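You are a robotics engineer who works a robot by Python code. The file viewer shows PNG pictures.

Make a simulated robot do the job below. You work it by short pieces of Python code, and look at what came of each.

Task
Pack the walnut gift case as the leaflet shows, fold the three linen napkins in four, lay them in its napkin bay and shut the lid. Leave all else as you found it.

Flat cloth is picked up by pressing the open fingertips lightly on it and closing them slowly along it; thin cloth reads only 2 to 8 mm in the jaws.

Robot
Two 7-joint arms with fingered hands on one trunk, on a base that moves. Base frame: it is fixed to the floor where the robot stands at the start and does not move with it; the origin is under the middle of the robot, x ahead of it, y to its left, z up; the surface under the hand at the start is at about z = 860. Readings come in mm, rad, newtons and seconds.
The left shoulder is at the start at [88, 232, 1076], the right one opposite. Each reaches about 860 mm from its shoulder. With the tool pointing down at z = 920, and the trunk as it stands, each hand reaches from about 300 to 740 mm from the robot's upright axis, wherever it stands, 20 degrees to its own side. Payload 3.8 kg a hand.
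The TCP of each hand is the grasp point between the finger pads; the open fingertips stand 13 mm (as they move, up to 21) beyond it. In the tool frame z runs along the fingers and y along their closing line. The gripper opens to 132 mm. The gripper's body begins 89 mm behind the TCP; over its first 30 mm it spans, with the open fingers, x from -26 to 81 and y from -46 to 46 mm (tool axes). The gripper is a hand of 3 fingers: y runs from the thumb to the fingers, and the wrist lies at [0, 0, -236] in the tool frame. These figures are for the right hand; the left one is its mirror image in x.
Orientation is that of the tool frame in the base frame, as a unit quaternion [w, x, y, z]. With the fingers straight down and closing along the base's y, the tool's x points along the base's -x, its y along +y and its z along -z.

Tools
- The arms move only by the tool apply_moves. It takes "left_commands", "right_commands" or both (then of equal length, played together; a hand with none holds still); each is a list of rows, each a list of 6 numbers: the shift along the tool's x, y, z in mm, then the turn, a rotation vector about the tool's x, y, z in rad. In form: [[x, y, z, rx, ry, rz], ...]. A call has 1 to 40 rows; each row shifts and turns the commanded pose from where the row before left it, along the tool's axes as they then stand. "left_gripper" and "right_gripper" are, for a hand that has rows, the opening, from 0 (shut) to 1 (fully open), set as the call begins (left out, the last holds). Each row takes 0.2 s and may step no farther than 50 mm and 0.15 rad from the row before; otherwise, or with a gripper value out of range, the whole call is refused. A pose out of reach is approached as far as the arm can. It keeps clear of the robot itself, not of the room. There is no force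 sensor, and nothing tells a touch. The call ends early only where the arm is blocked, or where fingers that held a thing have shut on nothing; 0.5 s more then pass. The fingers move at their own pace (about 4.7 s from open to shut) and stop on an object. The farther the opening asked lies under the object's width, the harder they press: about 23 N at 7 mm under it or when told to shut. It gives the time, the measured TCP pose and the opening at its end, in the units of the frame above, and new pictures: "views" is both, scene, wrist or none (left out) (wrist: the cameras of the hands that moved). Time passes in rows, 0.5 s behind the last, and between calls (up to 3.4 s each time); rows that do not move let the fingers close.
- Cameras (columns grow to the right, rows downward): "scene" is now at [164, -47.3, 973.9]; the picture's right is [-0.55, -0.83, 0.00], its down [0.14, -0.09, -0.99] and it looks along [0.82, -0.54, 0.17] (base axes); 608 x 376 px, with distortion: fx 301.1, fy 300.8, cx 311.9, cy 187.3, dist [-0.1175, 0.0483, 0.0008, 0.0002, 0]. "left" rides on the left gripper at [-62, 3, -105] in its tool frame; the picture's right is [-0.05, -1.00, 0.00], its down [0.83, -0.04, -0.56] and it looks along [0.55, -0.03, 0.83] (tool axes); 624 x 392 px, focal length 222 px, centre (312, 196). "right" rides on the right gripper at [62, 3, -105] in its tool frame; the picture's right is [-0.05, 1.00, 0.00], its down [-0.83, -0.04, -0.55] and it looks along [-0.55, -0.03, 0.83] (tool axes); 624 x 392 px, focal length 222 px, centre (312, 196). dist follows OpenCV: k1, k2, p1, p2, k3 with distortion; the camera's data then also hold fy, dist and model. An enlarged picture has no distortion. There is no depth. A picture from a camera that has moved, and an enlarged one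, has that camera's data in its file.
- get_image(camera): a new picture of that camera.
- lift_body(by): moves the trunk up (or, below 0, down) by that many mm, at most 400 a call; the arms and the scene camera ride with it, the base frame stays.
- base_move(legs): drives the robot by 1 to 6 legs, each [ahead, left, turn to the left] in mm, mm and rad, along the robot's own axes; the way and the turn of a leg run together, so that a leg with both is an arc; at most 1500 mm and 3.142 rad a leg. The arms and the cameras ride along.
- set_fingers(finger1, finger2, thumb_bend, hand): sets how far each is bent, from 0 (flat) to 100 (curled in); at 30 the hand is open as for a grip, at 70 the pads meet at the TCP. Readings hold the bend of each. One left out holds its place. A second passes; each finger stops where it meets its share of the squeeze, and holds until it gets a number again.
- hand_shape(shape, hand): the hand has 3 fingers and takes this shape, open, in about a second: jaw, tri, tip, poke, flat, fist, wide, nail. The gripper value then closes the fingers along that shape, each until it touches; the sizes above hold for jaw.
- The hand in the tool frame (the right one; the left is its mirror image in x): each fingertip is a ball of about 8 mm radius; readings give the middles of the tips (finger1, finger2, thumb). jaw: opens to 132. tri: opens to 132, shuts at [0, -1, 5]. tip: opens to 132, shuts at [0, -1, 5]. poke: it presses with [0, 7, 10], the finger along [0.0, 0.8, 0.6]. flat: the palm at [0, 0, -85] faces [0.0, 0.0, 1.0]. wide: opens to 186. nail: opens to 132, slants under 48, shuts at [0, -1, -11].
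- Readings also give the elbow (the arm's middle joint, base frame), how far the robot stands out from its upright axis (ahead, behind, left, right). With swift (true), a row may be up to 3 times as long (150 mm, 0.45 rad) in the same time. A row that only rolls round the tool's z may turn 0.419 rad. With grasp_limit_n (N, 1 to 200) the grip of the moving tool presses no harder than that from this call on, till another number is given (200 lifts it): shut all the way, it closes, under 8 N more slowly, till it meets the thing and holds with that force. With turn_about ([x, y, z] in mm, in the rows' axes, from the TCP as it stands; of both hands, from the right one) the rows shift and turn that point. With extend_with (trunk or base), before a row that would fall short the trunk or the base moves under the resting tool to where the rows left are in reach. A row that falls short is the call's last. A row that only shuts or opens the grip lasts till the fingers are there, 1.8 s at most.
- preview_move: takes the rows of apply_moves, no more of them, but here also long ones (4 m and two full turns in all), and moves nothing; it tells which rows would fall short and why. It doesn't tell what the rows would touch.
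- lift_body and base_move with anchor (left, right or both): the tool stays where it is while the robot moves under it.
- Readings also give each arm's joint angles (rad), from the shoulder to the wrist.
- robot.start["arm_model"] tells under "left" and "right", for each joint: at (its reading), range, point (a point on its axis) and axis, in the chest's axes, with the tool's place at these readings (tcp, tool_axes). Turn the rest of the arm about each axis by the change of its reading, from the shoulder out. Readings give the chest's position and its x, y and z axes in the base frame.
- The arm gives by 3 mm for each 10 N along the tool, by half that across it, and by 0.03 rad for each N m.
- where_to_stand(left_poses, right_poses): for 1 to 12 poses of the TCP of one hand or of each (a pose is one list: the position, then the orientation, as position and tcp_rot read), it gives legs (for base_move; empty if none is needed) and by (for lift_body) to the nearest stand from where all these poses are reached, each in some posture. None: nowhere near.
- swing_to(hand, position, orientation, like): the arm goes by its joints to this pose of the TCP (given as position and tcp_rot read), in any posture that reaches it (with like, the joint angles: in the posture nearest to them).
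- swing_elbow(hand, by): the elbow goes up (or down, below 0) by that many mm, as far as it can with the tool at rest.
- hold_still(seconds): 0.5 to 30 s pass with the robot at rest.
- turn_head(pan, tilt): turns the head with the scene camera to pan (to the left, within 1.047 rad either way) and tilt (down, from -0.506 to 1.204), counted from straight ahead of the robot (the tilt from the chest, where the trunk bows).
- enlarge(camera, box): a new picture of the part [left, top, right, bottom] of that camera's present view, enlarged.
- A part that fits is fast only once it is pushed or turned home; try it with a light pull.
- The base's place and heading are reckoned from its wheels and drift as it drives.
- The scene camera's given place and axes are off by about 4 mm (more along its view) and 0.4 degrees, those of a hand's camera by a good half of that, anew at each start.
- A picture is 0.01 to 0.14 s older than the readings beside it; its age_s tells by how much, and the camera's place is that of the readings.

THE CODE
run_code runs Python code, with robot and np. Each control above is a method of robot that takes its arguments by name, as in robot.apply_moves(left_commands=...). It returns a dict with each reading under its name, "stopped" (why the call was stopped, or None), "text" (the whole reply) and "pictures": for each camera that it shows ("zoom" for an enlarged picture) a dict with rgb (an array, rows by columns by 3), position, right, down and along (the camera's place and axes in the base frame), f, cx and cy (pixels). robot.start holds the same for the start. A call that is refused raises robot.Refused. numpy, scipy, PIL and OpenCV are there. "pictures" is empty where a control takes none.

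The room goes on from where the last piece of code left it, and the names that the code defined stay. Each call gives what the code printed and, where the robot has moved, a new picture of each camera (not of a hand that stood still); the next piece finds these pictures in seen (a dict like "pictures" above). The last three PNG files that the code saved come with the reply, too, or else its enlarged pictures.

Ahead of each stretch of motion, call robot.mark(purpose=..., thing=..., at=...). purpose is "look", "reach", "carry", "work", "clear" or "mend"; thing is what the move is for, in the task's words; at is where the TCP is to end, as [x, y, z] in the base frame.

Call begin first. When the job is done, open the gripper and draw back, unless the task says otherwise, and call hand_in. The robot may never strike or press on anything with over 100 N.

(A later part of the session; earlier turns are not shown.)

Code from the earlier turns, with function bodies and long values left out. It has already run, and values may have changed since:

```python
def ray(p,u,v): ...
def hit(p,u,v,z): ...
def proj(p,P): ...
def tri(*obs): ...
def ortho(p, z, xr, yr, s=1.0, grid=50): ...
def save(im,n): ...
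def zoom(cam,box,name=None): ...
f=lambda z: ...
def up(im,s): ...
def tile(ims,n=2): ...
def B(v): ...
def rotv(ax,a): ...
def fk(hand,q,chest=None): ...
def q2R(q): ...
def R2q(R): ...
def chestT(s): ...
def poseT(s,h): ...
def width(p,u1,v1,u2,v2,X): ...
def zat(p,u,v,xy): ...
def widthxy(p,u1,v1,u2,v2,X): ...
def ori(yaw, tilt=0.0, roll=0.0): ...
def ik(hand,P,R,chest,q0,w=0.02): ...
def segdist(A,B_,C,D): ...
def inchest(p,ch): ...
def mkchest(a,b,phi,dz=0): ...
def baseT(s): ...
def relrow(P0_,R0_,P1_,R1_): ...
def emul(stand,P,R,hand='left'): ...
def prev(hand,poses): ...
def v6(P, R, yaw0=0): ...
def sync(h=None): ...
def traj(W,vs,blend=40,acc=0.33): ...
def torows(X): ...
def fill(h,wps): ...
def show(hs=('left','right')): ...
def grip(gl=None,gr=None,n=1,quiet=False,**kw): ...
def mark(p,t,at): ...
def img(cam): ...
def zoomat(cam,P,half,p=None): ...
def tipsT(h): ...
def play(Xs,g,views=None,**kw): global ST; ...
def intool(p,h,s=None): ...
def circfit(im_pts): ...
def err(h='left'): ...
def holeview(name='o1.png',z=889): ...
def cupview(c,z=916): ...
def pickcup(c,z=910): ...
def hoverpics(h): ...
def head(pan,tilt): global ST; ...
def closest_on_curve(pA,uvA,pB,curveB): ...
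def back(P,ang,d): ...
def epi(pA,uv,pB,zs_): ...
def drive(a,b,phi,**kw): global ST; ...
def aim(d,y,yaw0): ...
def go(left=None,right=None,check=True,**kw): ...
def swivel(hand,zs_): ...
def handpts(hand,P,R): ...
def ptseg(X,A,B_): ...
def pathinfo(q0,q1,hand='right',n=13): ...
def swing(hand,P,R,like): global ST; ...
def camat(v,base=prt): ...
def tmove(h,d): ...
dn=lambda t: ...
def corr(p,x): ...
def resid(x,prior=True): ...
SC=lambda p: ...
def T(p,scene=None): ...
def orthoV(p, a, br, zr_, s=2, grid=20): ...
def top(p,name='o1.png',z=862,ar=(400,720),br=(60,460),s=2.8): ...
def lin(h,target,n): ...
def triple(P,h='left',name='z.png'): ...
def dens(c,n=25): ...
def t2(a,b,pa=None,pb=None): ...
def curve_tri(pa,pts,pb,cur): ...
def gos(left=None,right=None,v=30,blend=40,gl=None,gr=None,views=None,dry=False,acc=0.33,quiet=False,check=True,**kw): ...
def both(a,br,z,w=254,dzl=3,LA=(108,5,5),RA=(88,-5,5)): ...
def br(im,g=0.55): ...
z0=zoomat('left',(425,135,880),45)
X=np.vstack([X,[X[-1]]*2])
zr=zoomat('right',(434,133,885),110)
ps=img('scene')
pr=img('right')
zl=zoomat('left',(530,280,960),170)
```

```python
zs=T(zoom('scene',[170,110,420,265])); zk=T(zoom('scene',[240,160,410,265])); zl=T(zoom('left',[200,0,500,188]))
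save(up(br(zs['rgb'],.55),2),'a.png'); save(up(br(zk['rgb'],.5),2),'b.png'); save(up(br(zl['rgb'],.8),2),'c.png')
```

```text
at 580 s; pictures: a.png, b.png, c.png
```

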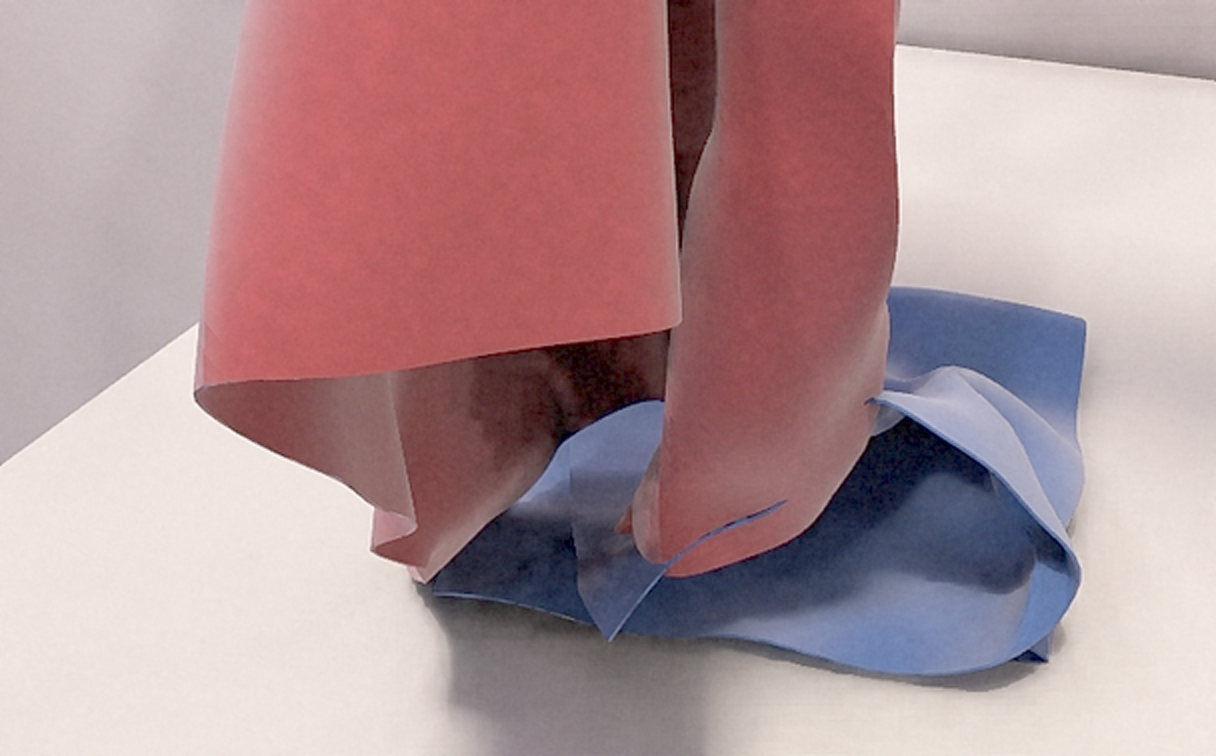

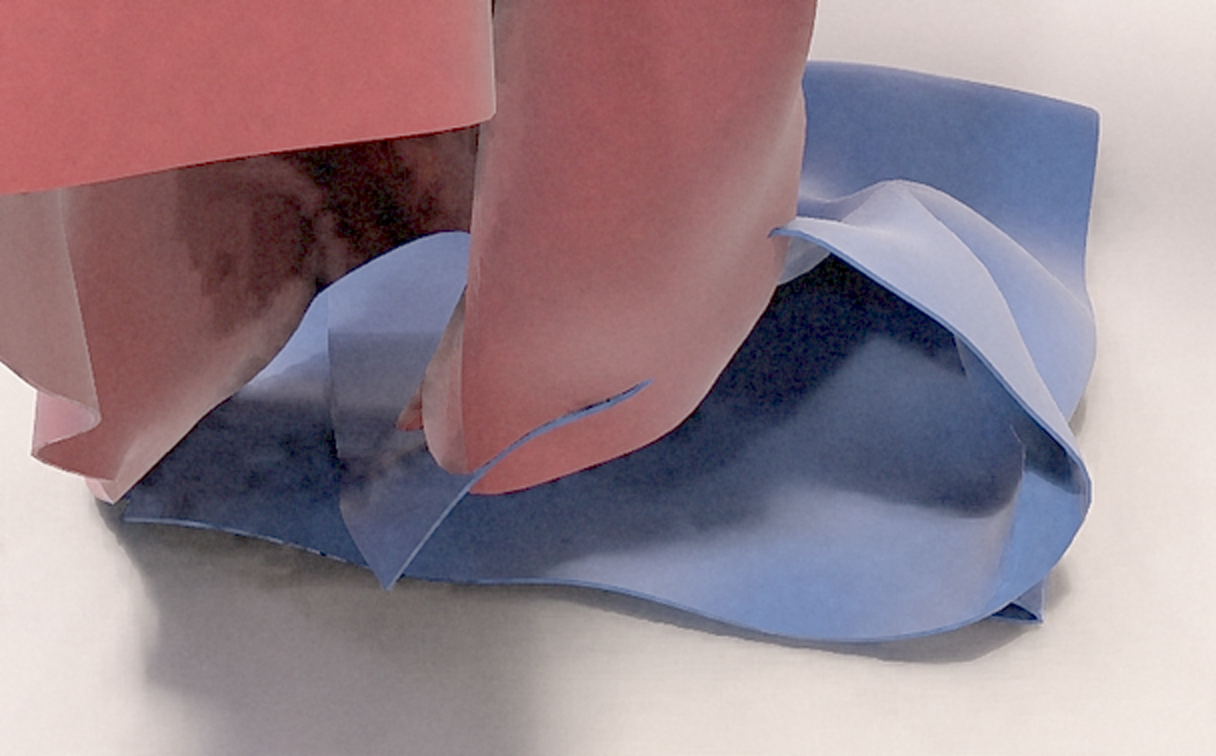

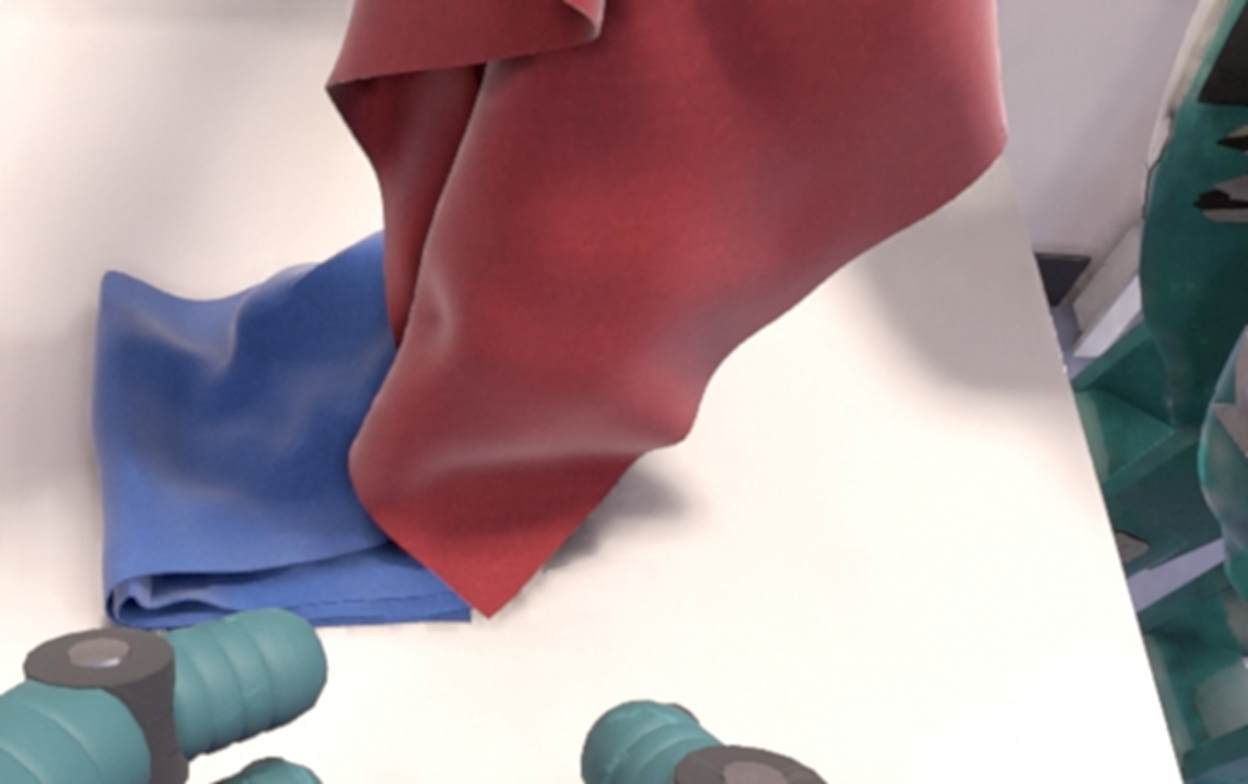

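```python
zs2=T(zoom('scene',[190,0,410,136])); zr2=T(zoom('right',[220,90,400,203]))
save(up(br(zs2['rgb'],.45),2),'a.png'); save(up(br(zr2['rgb'],.6),2),'b.png')
print('C',t2((425,582),(490,615),zs,zl)); print('flap L',t2((198,395),(1005,145),zs,zl)); print(t2((372,550),(685,440),zs,zl))
for d in (130,150,170,190):
    o,dd=ray(zs,340,161); P=o+dd*d/np.hypot(*dd[:2]); print(P.round(0),(proj(zr2,P)*2).round(0),(proj(zl,P)*2).round(0))
```

```text
C (array([547.73, 357.5 , 856.51]), [2.0, 2.0])
flap L (array([438.39, 307.91, 983.02]), [2.2, 2.2])
(array([495.35, 331.37, 912.07]), [1.9, 1.9])
[453. 258. 993.] [552. 643.] [937. -33.]
[472. 266. 982.] [563. 504.] [844.  35.]
[490. 273. 970.] [574. 363.] [757.  98.]
[509. 280. 959.] [585. 220.] [675. 158.]
at 580 s; pictures: a.png, b.png
```

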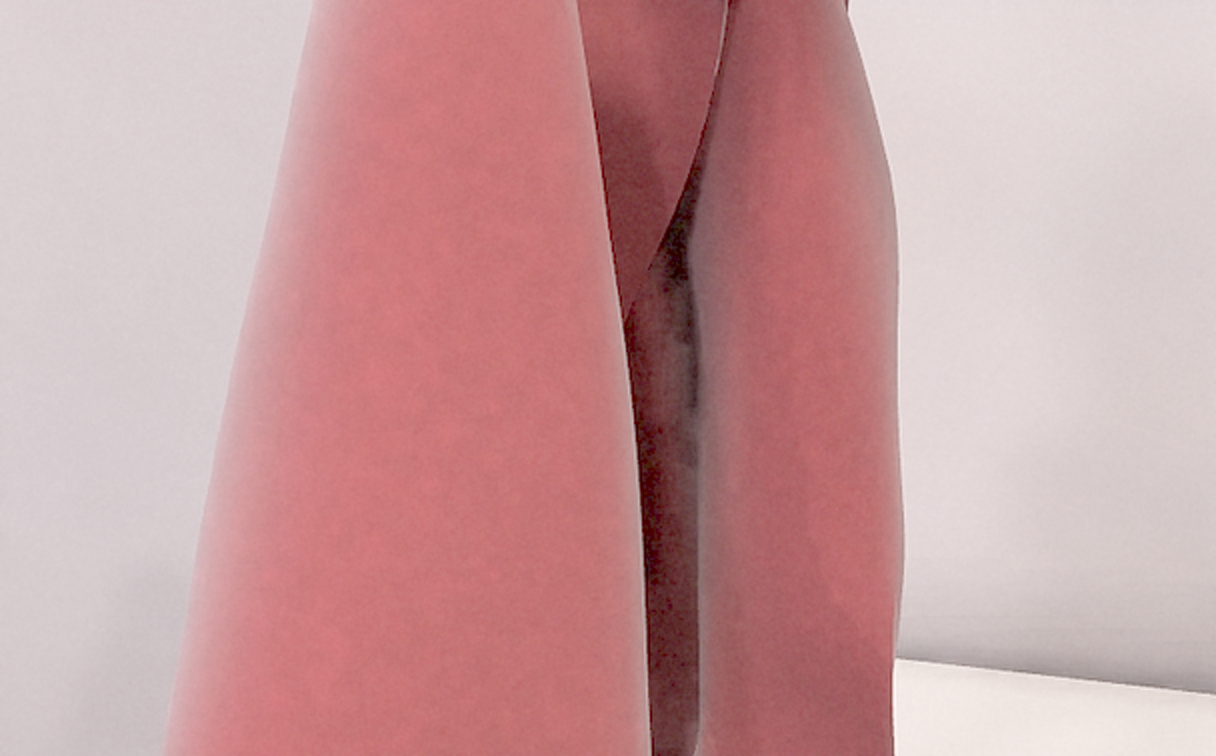

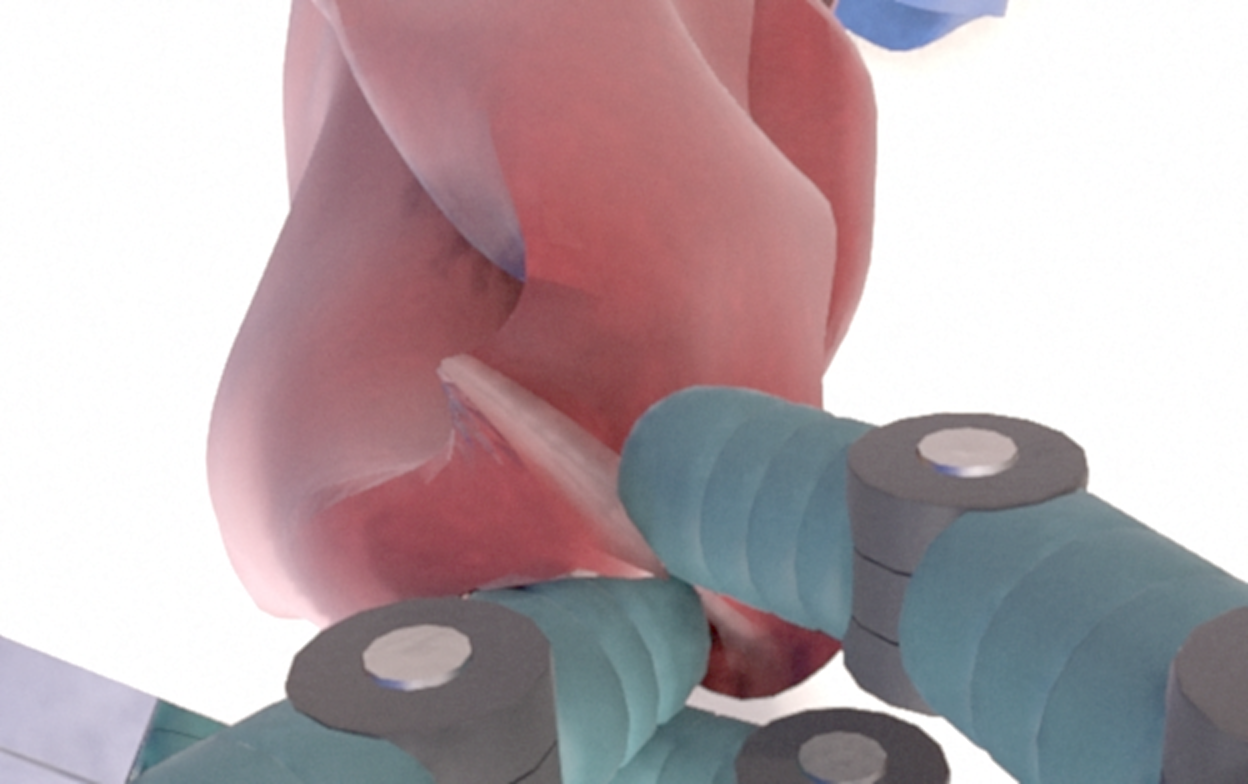

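```python
mark('reach','red napkin',(540,310,1050))
gos(left=[(545,425,1055,270,-85,0)],v=24)
pl=img('left'); zl=zoomat('left',(530,280,1040),150); zr=T(zoom('right',[220,0,400,113]))
save(up(br(pl['rgb'],.8),2),'a.png'); save(up(br(zl['rgb'],.7),2),'b.png'); save(up(br(zr['rgb'],.7),2),'c.png')
```

```text
left at [ 544.   424.5 1054.7  270.7  -85.     0.6] err [-1.  -0.5 -0.3  0.7  0.   0.6] w 34.0 q [ 0.5   1.33 -0.44  1.64  2.85 -1.26 -0.05] elbow [ 253.  720. 1105.] tips [[-12.1, 25.4, 5.4], [11.7, 24.7, 4.6], [-0.1, -26.9, 4.7]]
t 581.6 stopped None chest [ 131.  177. 1179.]
at 582 s; pictures: scene, left, a.png, b.png, c.png
```

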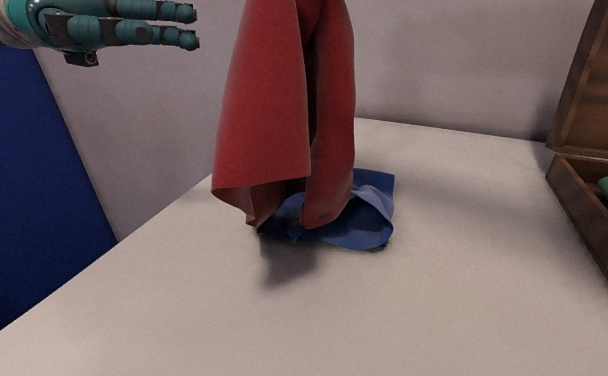

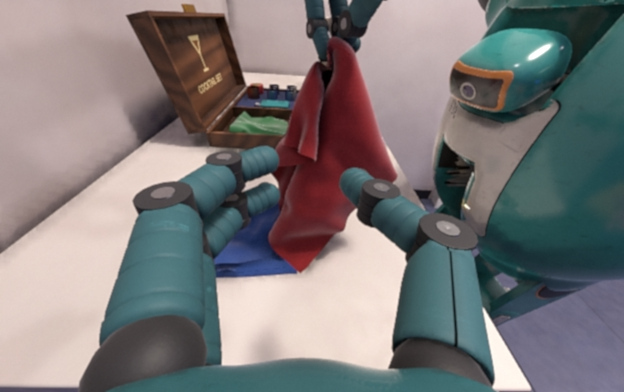

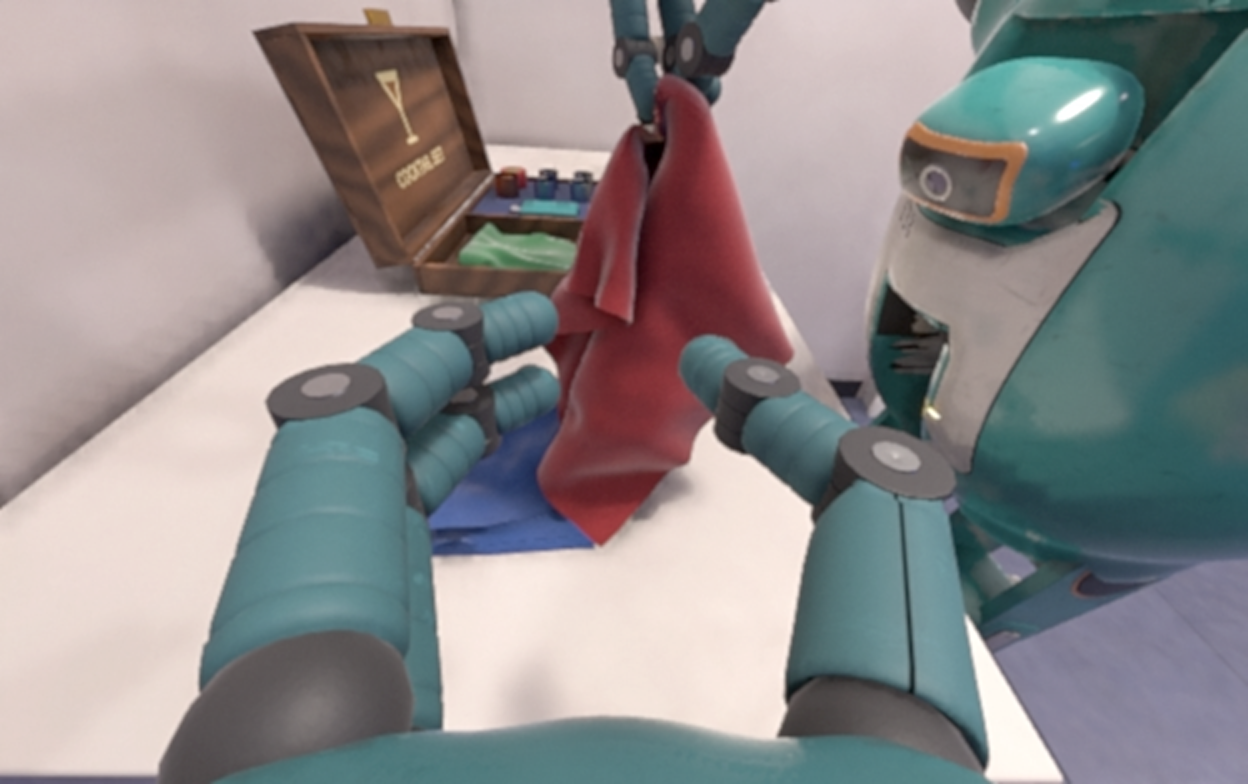

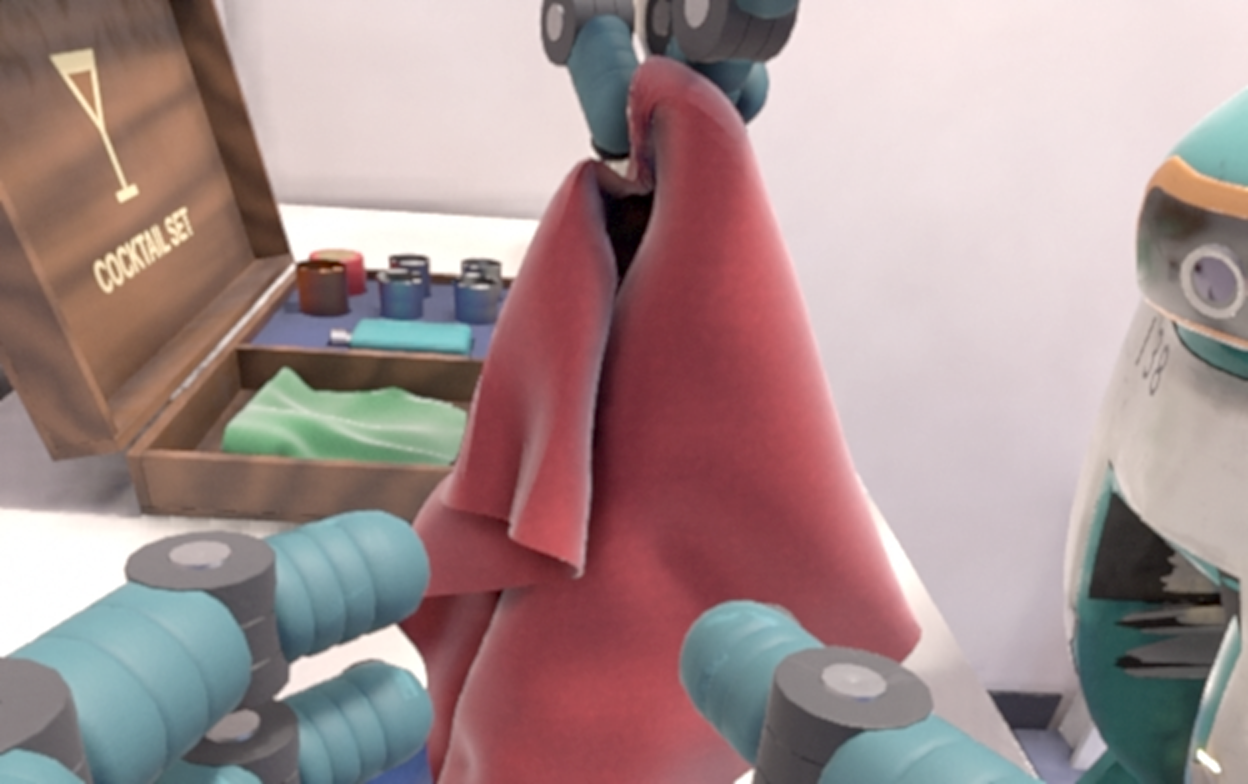

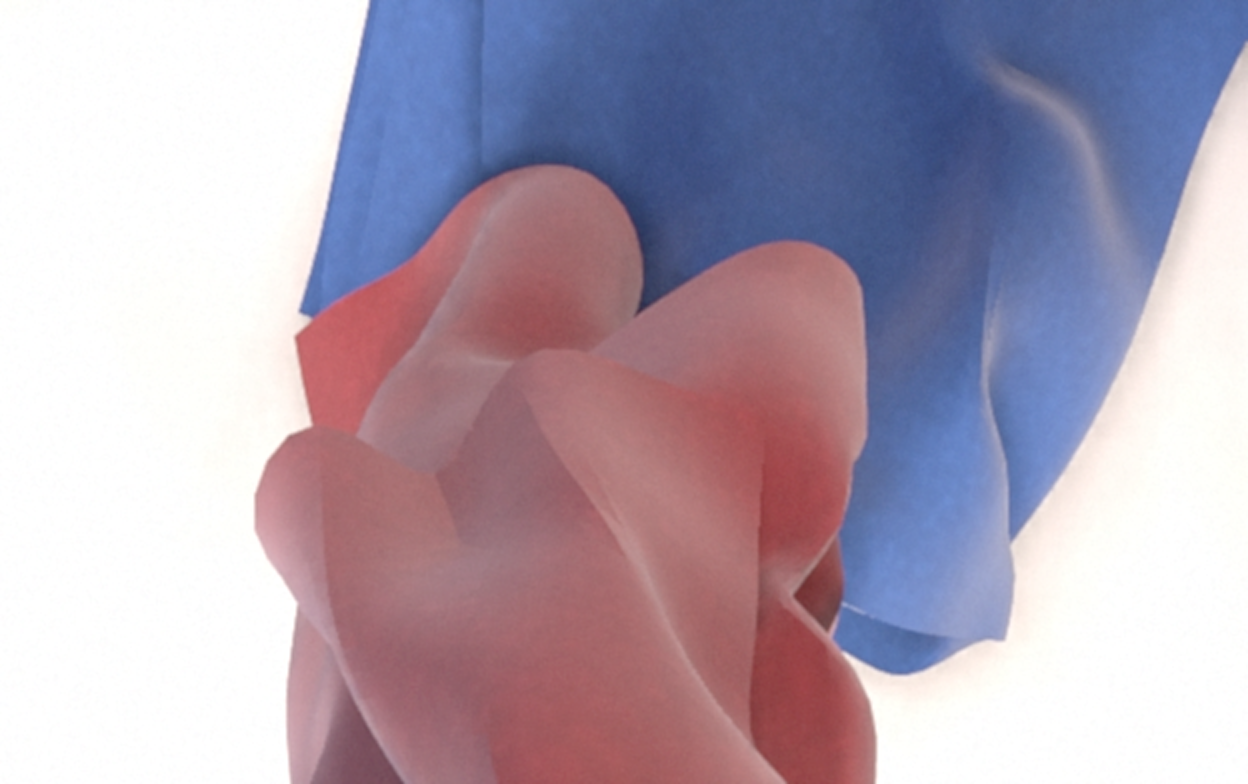

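```python
zl2=T(zoom('left',[260,105,370,174]))
save(up(br(zl2['rgb'],.7),2),'a.png')
outl=[(300,610),(258,520),(262,470),(290,435),(320,428),(360,440),(440,472),(480,410),(520,362),(560,350),(620,360),(750,400)]
curve_tri(zl,[(583,572),(545,553),(512,535),(510,520),(470,510),(443,500)],zr,outl)
for P in [(535,305,1020),(535,300,1050),(530,295,1080)]: print(P,(proj(zl,P)*2).round(),(proj(zr,P)*2).round())
```

```text
(583, 572) [ 539.  334. 1016.] 0.1
(545, 553) [ 548.  334. 1020.] 0.0
(512, 535) [ 557.  317. 1015.] 0.0
(510, 520) [ 557.  316. 1019.] 0.1
(470, 510) [ 568.  313. 1020.] 0.0
(443, 500) [ 576.  290. 1011.] 1.2
(535, 305, 1020) [600. 502.] [475. 690.]
(535, 300, 1050) [609. 378.] [493. 770.]
(530, 295, 1080) [641. 237.] [494. 929.]
at 582 s; pictures: a.png
```

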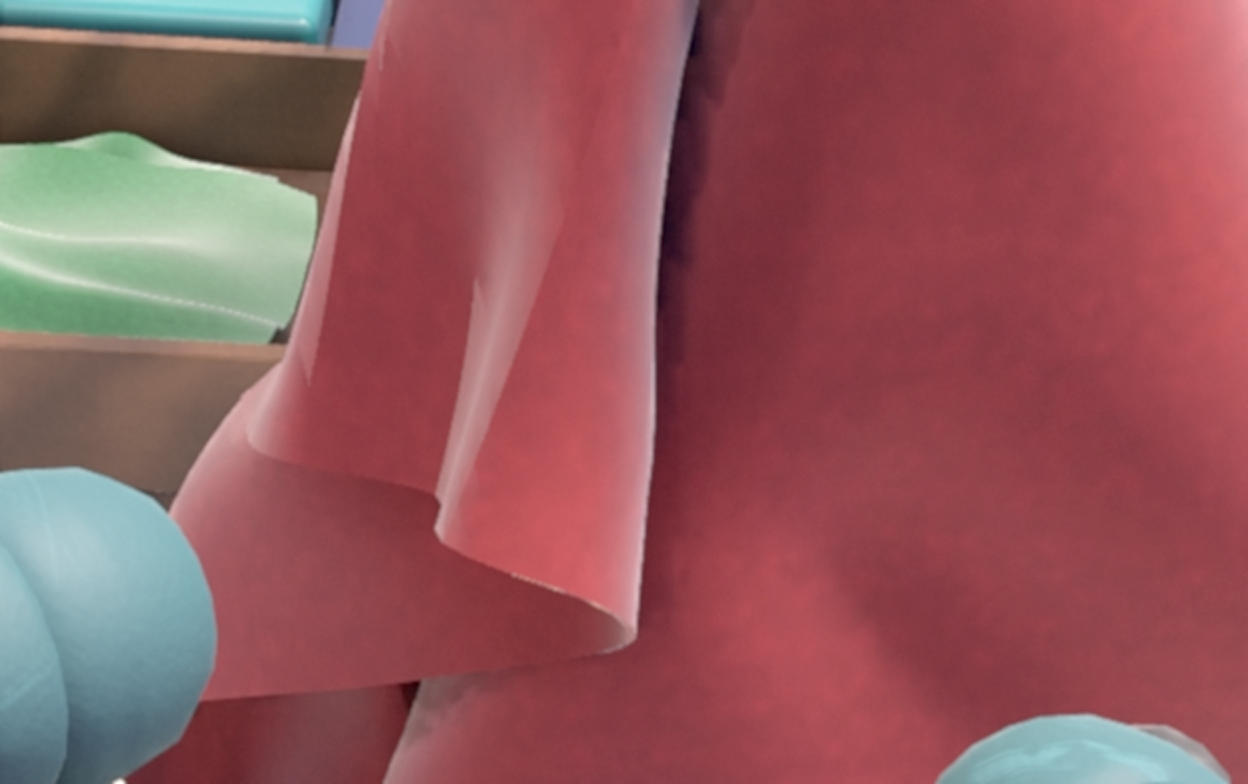

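```python
angL=aim((0.33,-0.94,-0.08),(0.94,0.33,0),270); print(angL)
Pl=(543,320,1029)
gos(left=[back(Pl,angL,38)],v=20,gl=28)
zl=zoomat('left',(540,325,1025),110); zr=T(zoom('right',[180,10,360,123]))
save(up(br(zl['rgb'],.7),2),'b.png'); save(up(br(zr['rgb'],.7),2),'c.png'); print(tipsT('left').round(1))
```

```text
(np.float64(289.34432927212123), np.float64(-85.40890305081231), np.float64(6.361109362927034e-14))
left at [ 529.1  355.1 1031.5  290.9  -85.3    1.5] err [-1.3 -0.6 -0.5  1.5  0.1  1.5] w 27.0 q [ 0.14  1.16 -0.14  2.1   2.49 -0.69  0.22] elbow [ 185.  713. 1042.] tips [[-11.9, 22.4, 6.3], [11.8, 21.8, 5.8], [-0.8, -22.6, 3.8]]
t 583.8 stopped None chest [ 131.  177. 1179.]
[[ 552.7  355.7 1042.8]
 [ 551.3  357.8 1019.2]
 [ 509.1  344.  1032. ]]
at 584 s; pictures: scene, left, b.png, c.png
```

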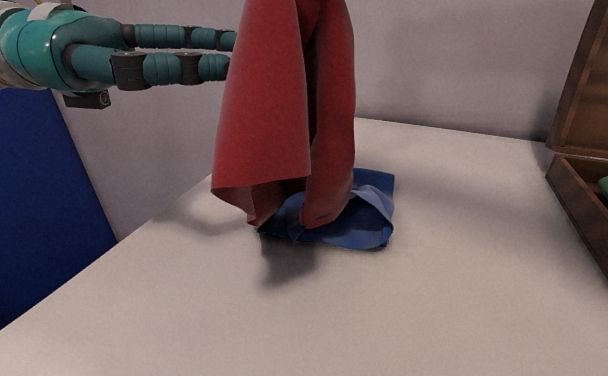

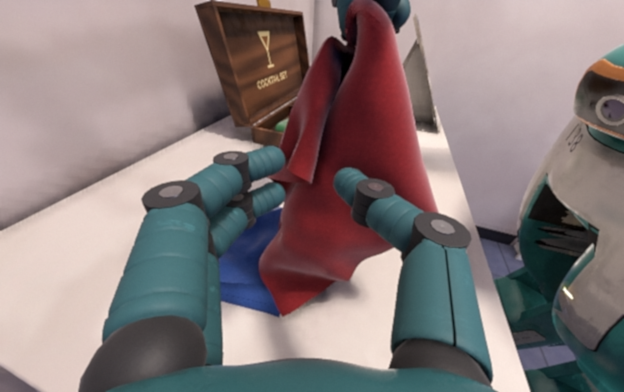

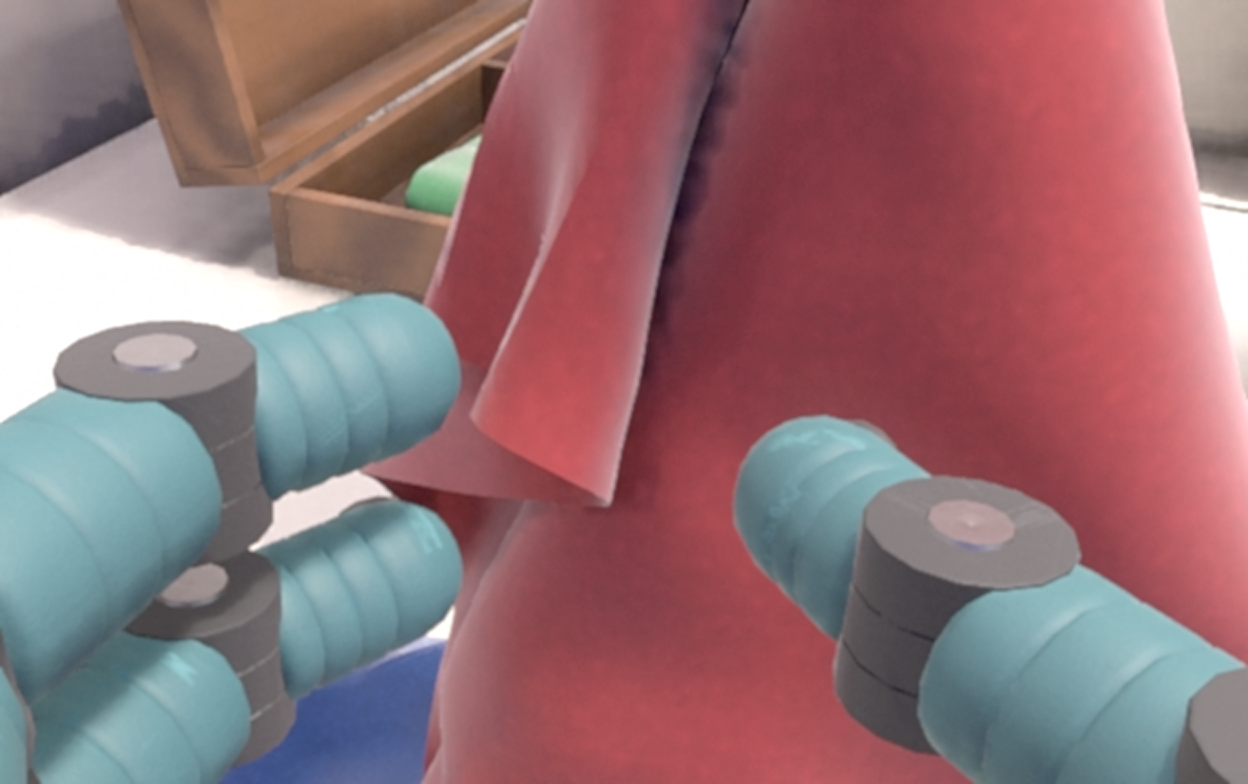

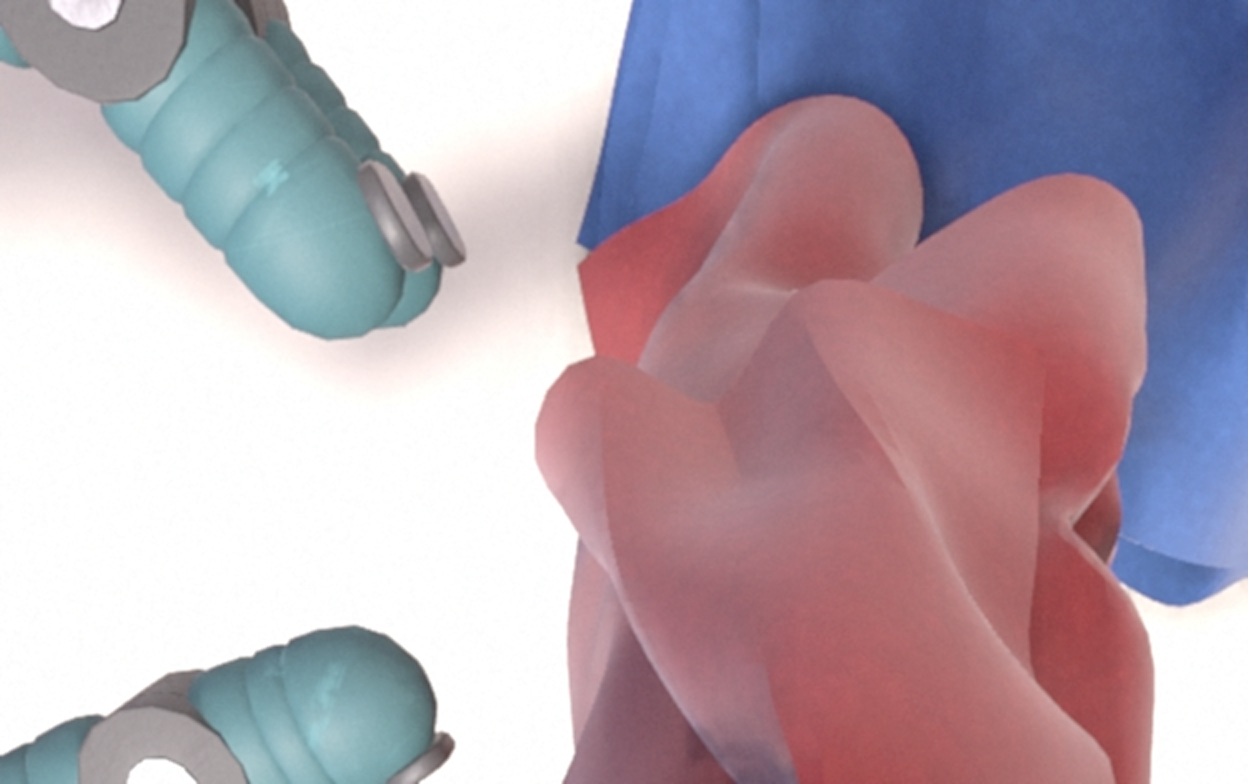

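```python
outl=[(610,575),(570,515),(538,450),(540,410),(565,368),(600,355),(640,370),(715,402)]
curve_tri(zl,[(610,500),(540,462),(472,418)],zr,outl)
for P in tipsT('left'): print((proj(zr,P)*2).round(),(proj(zl,P)*2).round())
for u,v in [(570,515),(538,450),(565,368),(715,402),(735,475),(580,545),(568,650)]: print((u,v),hit(zr,u/2,v/2,1018).round(0),hit(zr,u/2,v/2,1030).round(0))
```

```text
(610, 500) [ 538.  333. 1015.] 0.0
(540, 462) [ 547.  334. 1018.] 0.0
(472, 418) [ 554.  331. 1021.] 2.5
[296. 213.] [404. 349.]
[349. 224.] [418. 560.]
[334. 693.] [855. 484.]
(570, 515) [ 535.  328. 1018.] [ 538.  327. 1030.]
(538, 450) [ 540.  334. 1018.] [ 542.  332. 1030.]
(565, 368) [ 549.  334. 1018.] [ 551.  332. 1030.]
(715, 402) [ 553.  318. 1018.] [ 555.  317. 1030.]
(735, 475) [ 548.  313. 1018.] [ 549.  312. 1030.]
(580, 545) [ 533.  326. 1018.] [ 536.  325. 1030.]
(568, 650) [ 522.  323. 1018.] [ 525.  322. 1030.]
at 584 s; pictures: none, as the robot has not moved
```

```python
gos(left=[(545,323,1031)+angL],v=9,quiet=True)
z0=T(zoom('right',[180,10,360,123]))
grip(gl=0,n=1)
zl=zoomat('left',(540,325,1025),110); zr=T(zoom('right',[180,10,360,123]))
save(up(br(z0['rgb'],.7),2),'a.png'); save(up(br(zl['rgb'],.7),2),'b.png'); save(up(br(zr['rgb'],.7),2),'c.png'); print(tipsT('left').round(1))
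```

```text
left at [ 543.9  322.6 1030.1  290.9  -85.3    1.5] err [-1.1 -0.4 -0.9  1.5  0.1  1.5] w 0.0 q [ 0.26  1.14 -0.27  2.1   2.41 -0.6   0.28] elbow [ 214.  705. 1036.] tips [[-12.8, 4.6, 6.4], [11.7, 4.9, 5.6], [-0.2, -9.1, 5.0]]
t 587.6 stopped None chest [ 131.  177. 1179.]
[[ 550.7  317.1 1042.3]
 [ 550.   319.9 1018. ]
 [ 537.   314.9 1029.9]]
at 589 s; pictures: scene, left, a.png, b.png, c.png
```

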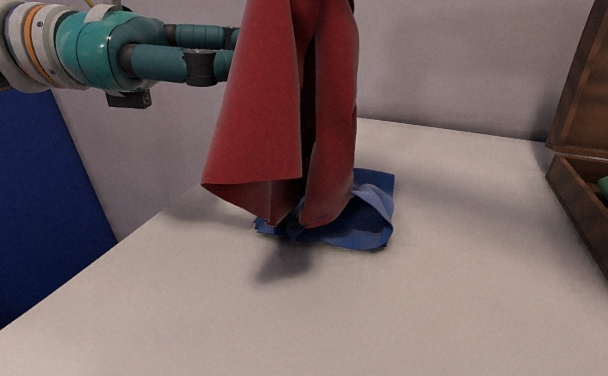

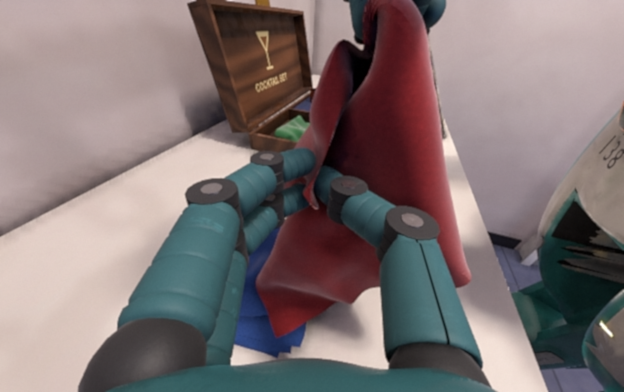

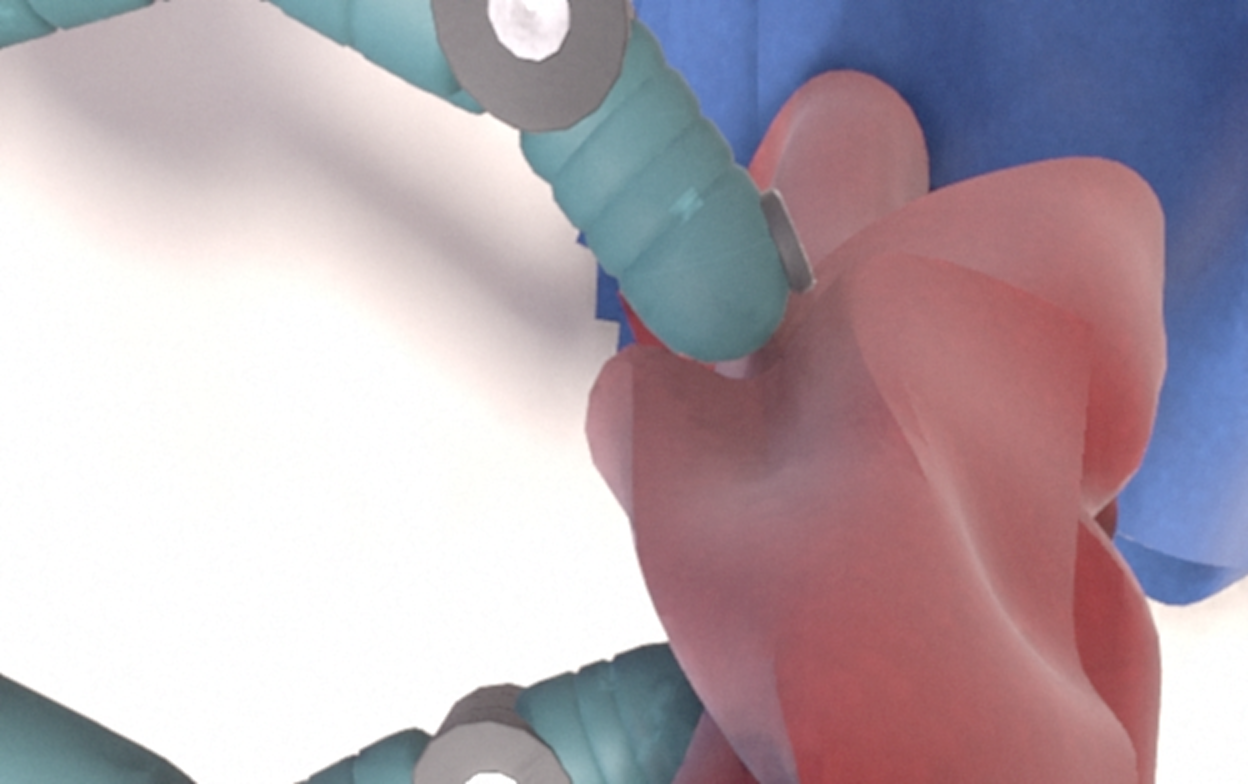

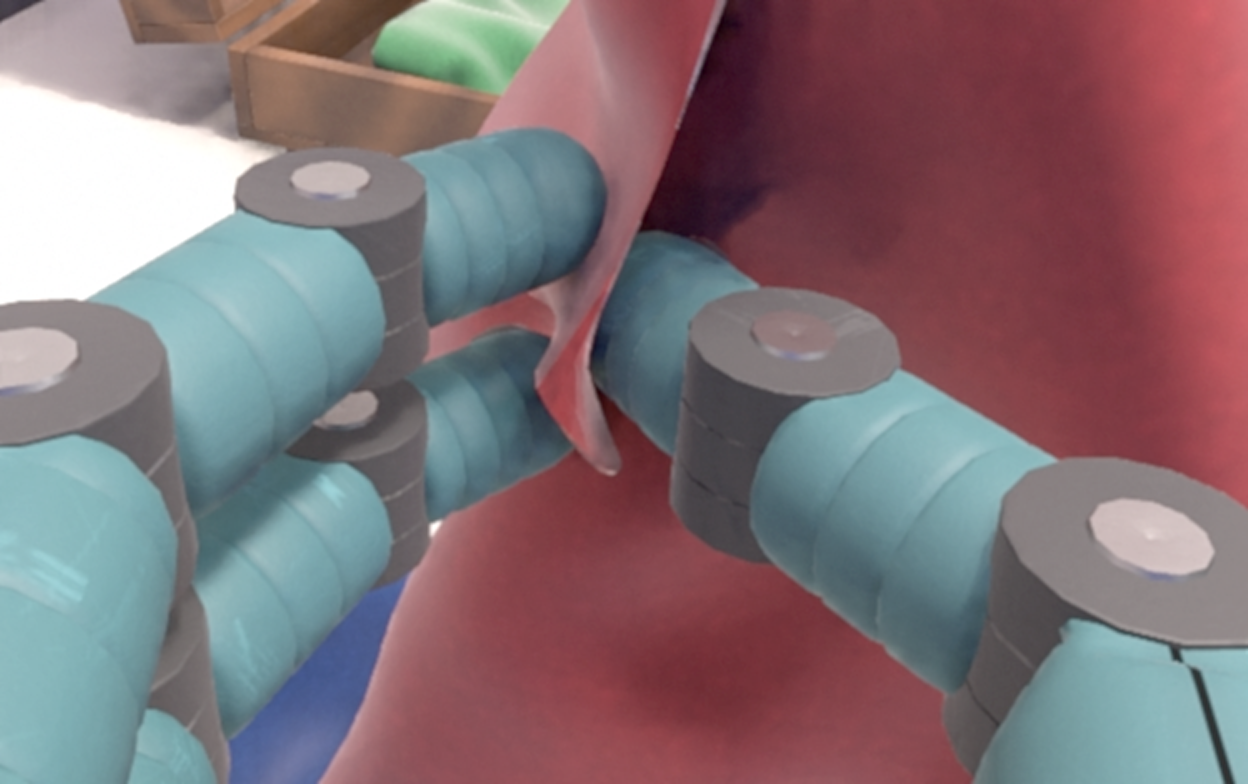

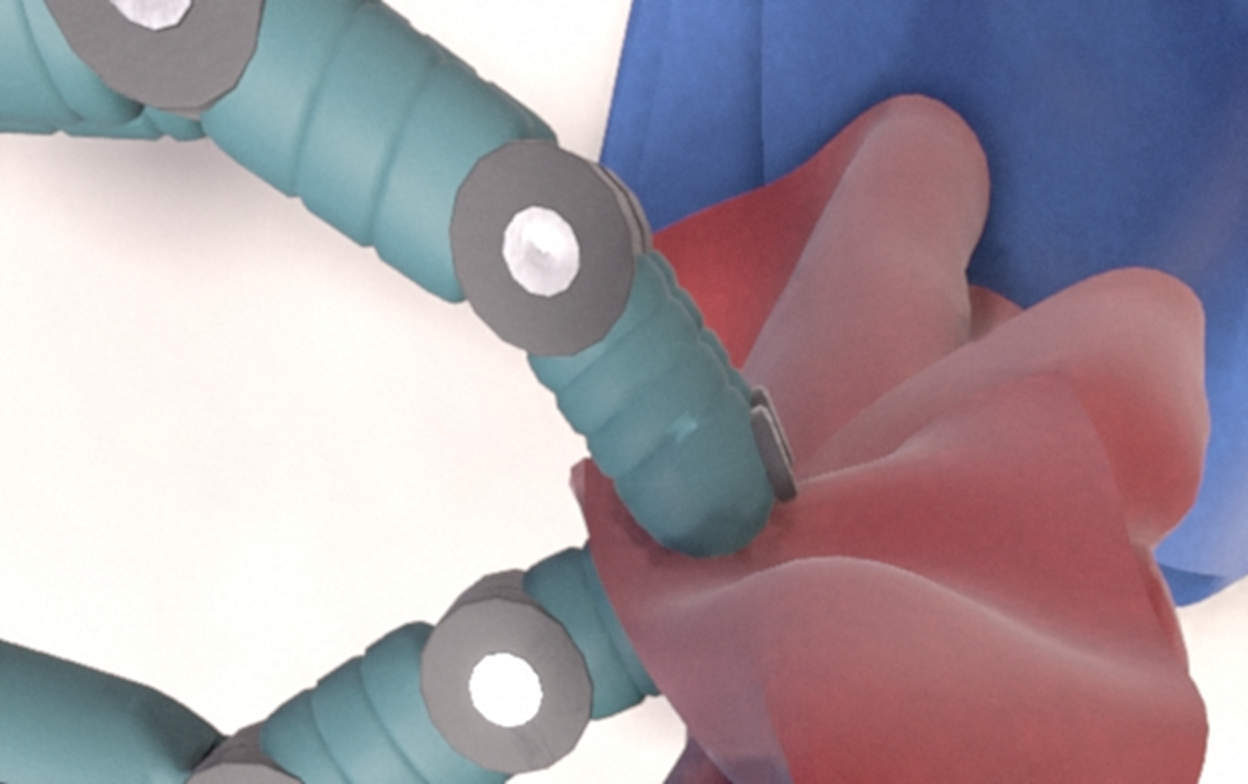

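```python
mark('clear','red napkin',(535,130,1010))
gos(right=[(512,258,1095,-140,5,0),(505,240,1055,-125,18,0)],v=18,blend=15,quiet=True)
play({'right':lin('right',(505,236,1055,-123,20,0),5)},{'right':34})
gos(right=[(505,205,1085,-112,32,0),(535,125,1020,-90,62,0)],v=[20,28],blend=25)
ps=img('scene'); pl=img('left'); pr=img('right')
save(up(br(ps['rgb'],.65),2),'a.png'); save(up(br(pl['rgb'],.8),2),'b.png'); save(up(br(pr['rgb'],.8),2),'c.png')
```

```text
right at [ 534.2  125.6 1019.5  -89.8   62.    -0.7] err [-0.8  0.6 -0.5  0.2 -0.  -0.7] w 34.8 q [ 1.32  1.35 -1.31  2.1   2.49 -0.53  0.4 ] elbow [ 367. -322. 1201.] tips [[11.8, 24.8, 4.5], [-11.8, 24.7, 4.5], [-0.1, -26.3, 4.3]]
t 596.4 stopped None chest [ 131.  177. 1179.]
at 597 s; pictures: scene, right, a.png, b.png, c.png
```

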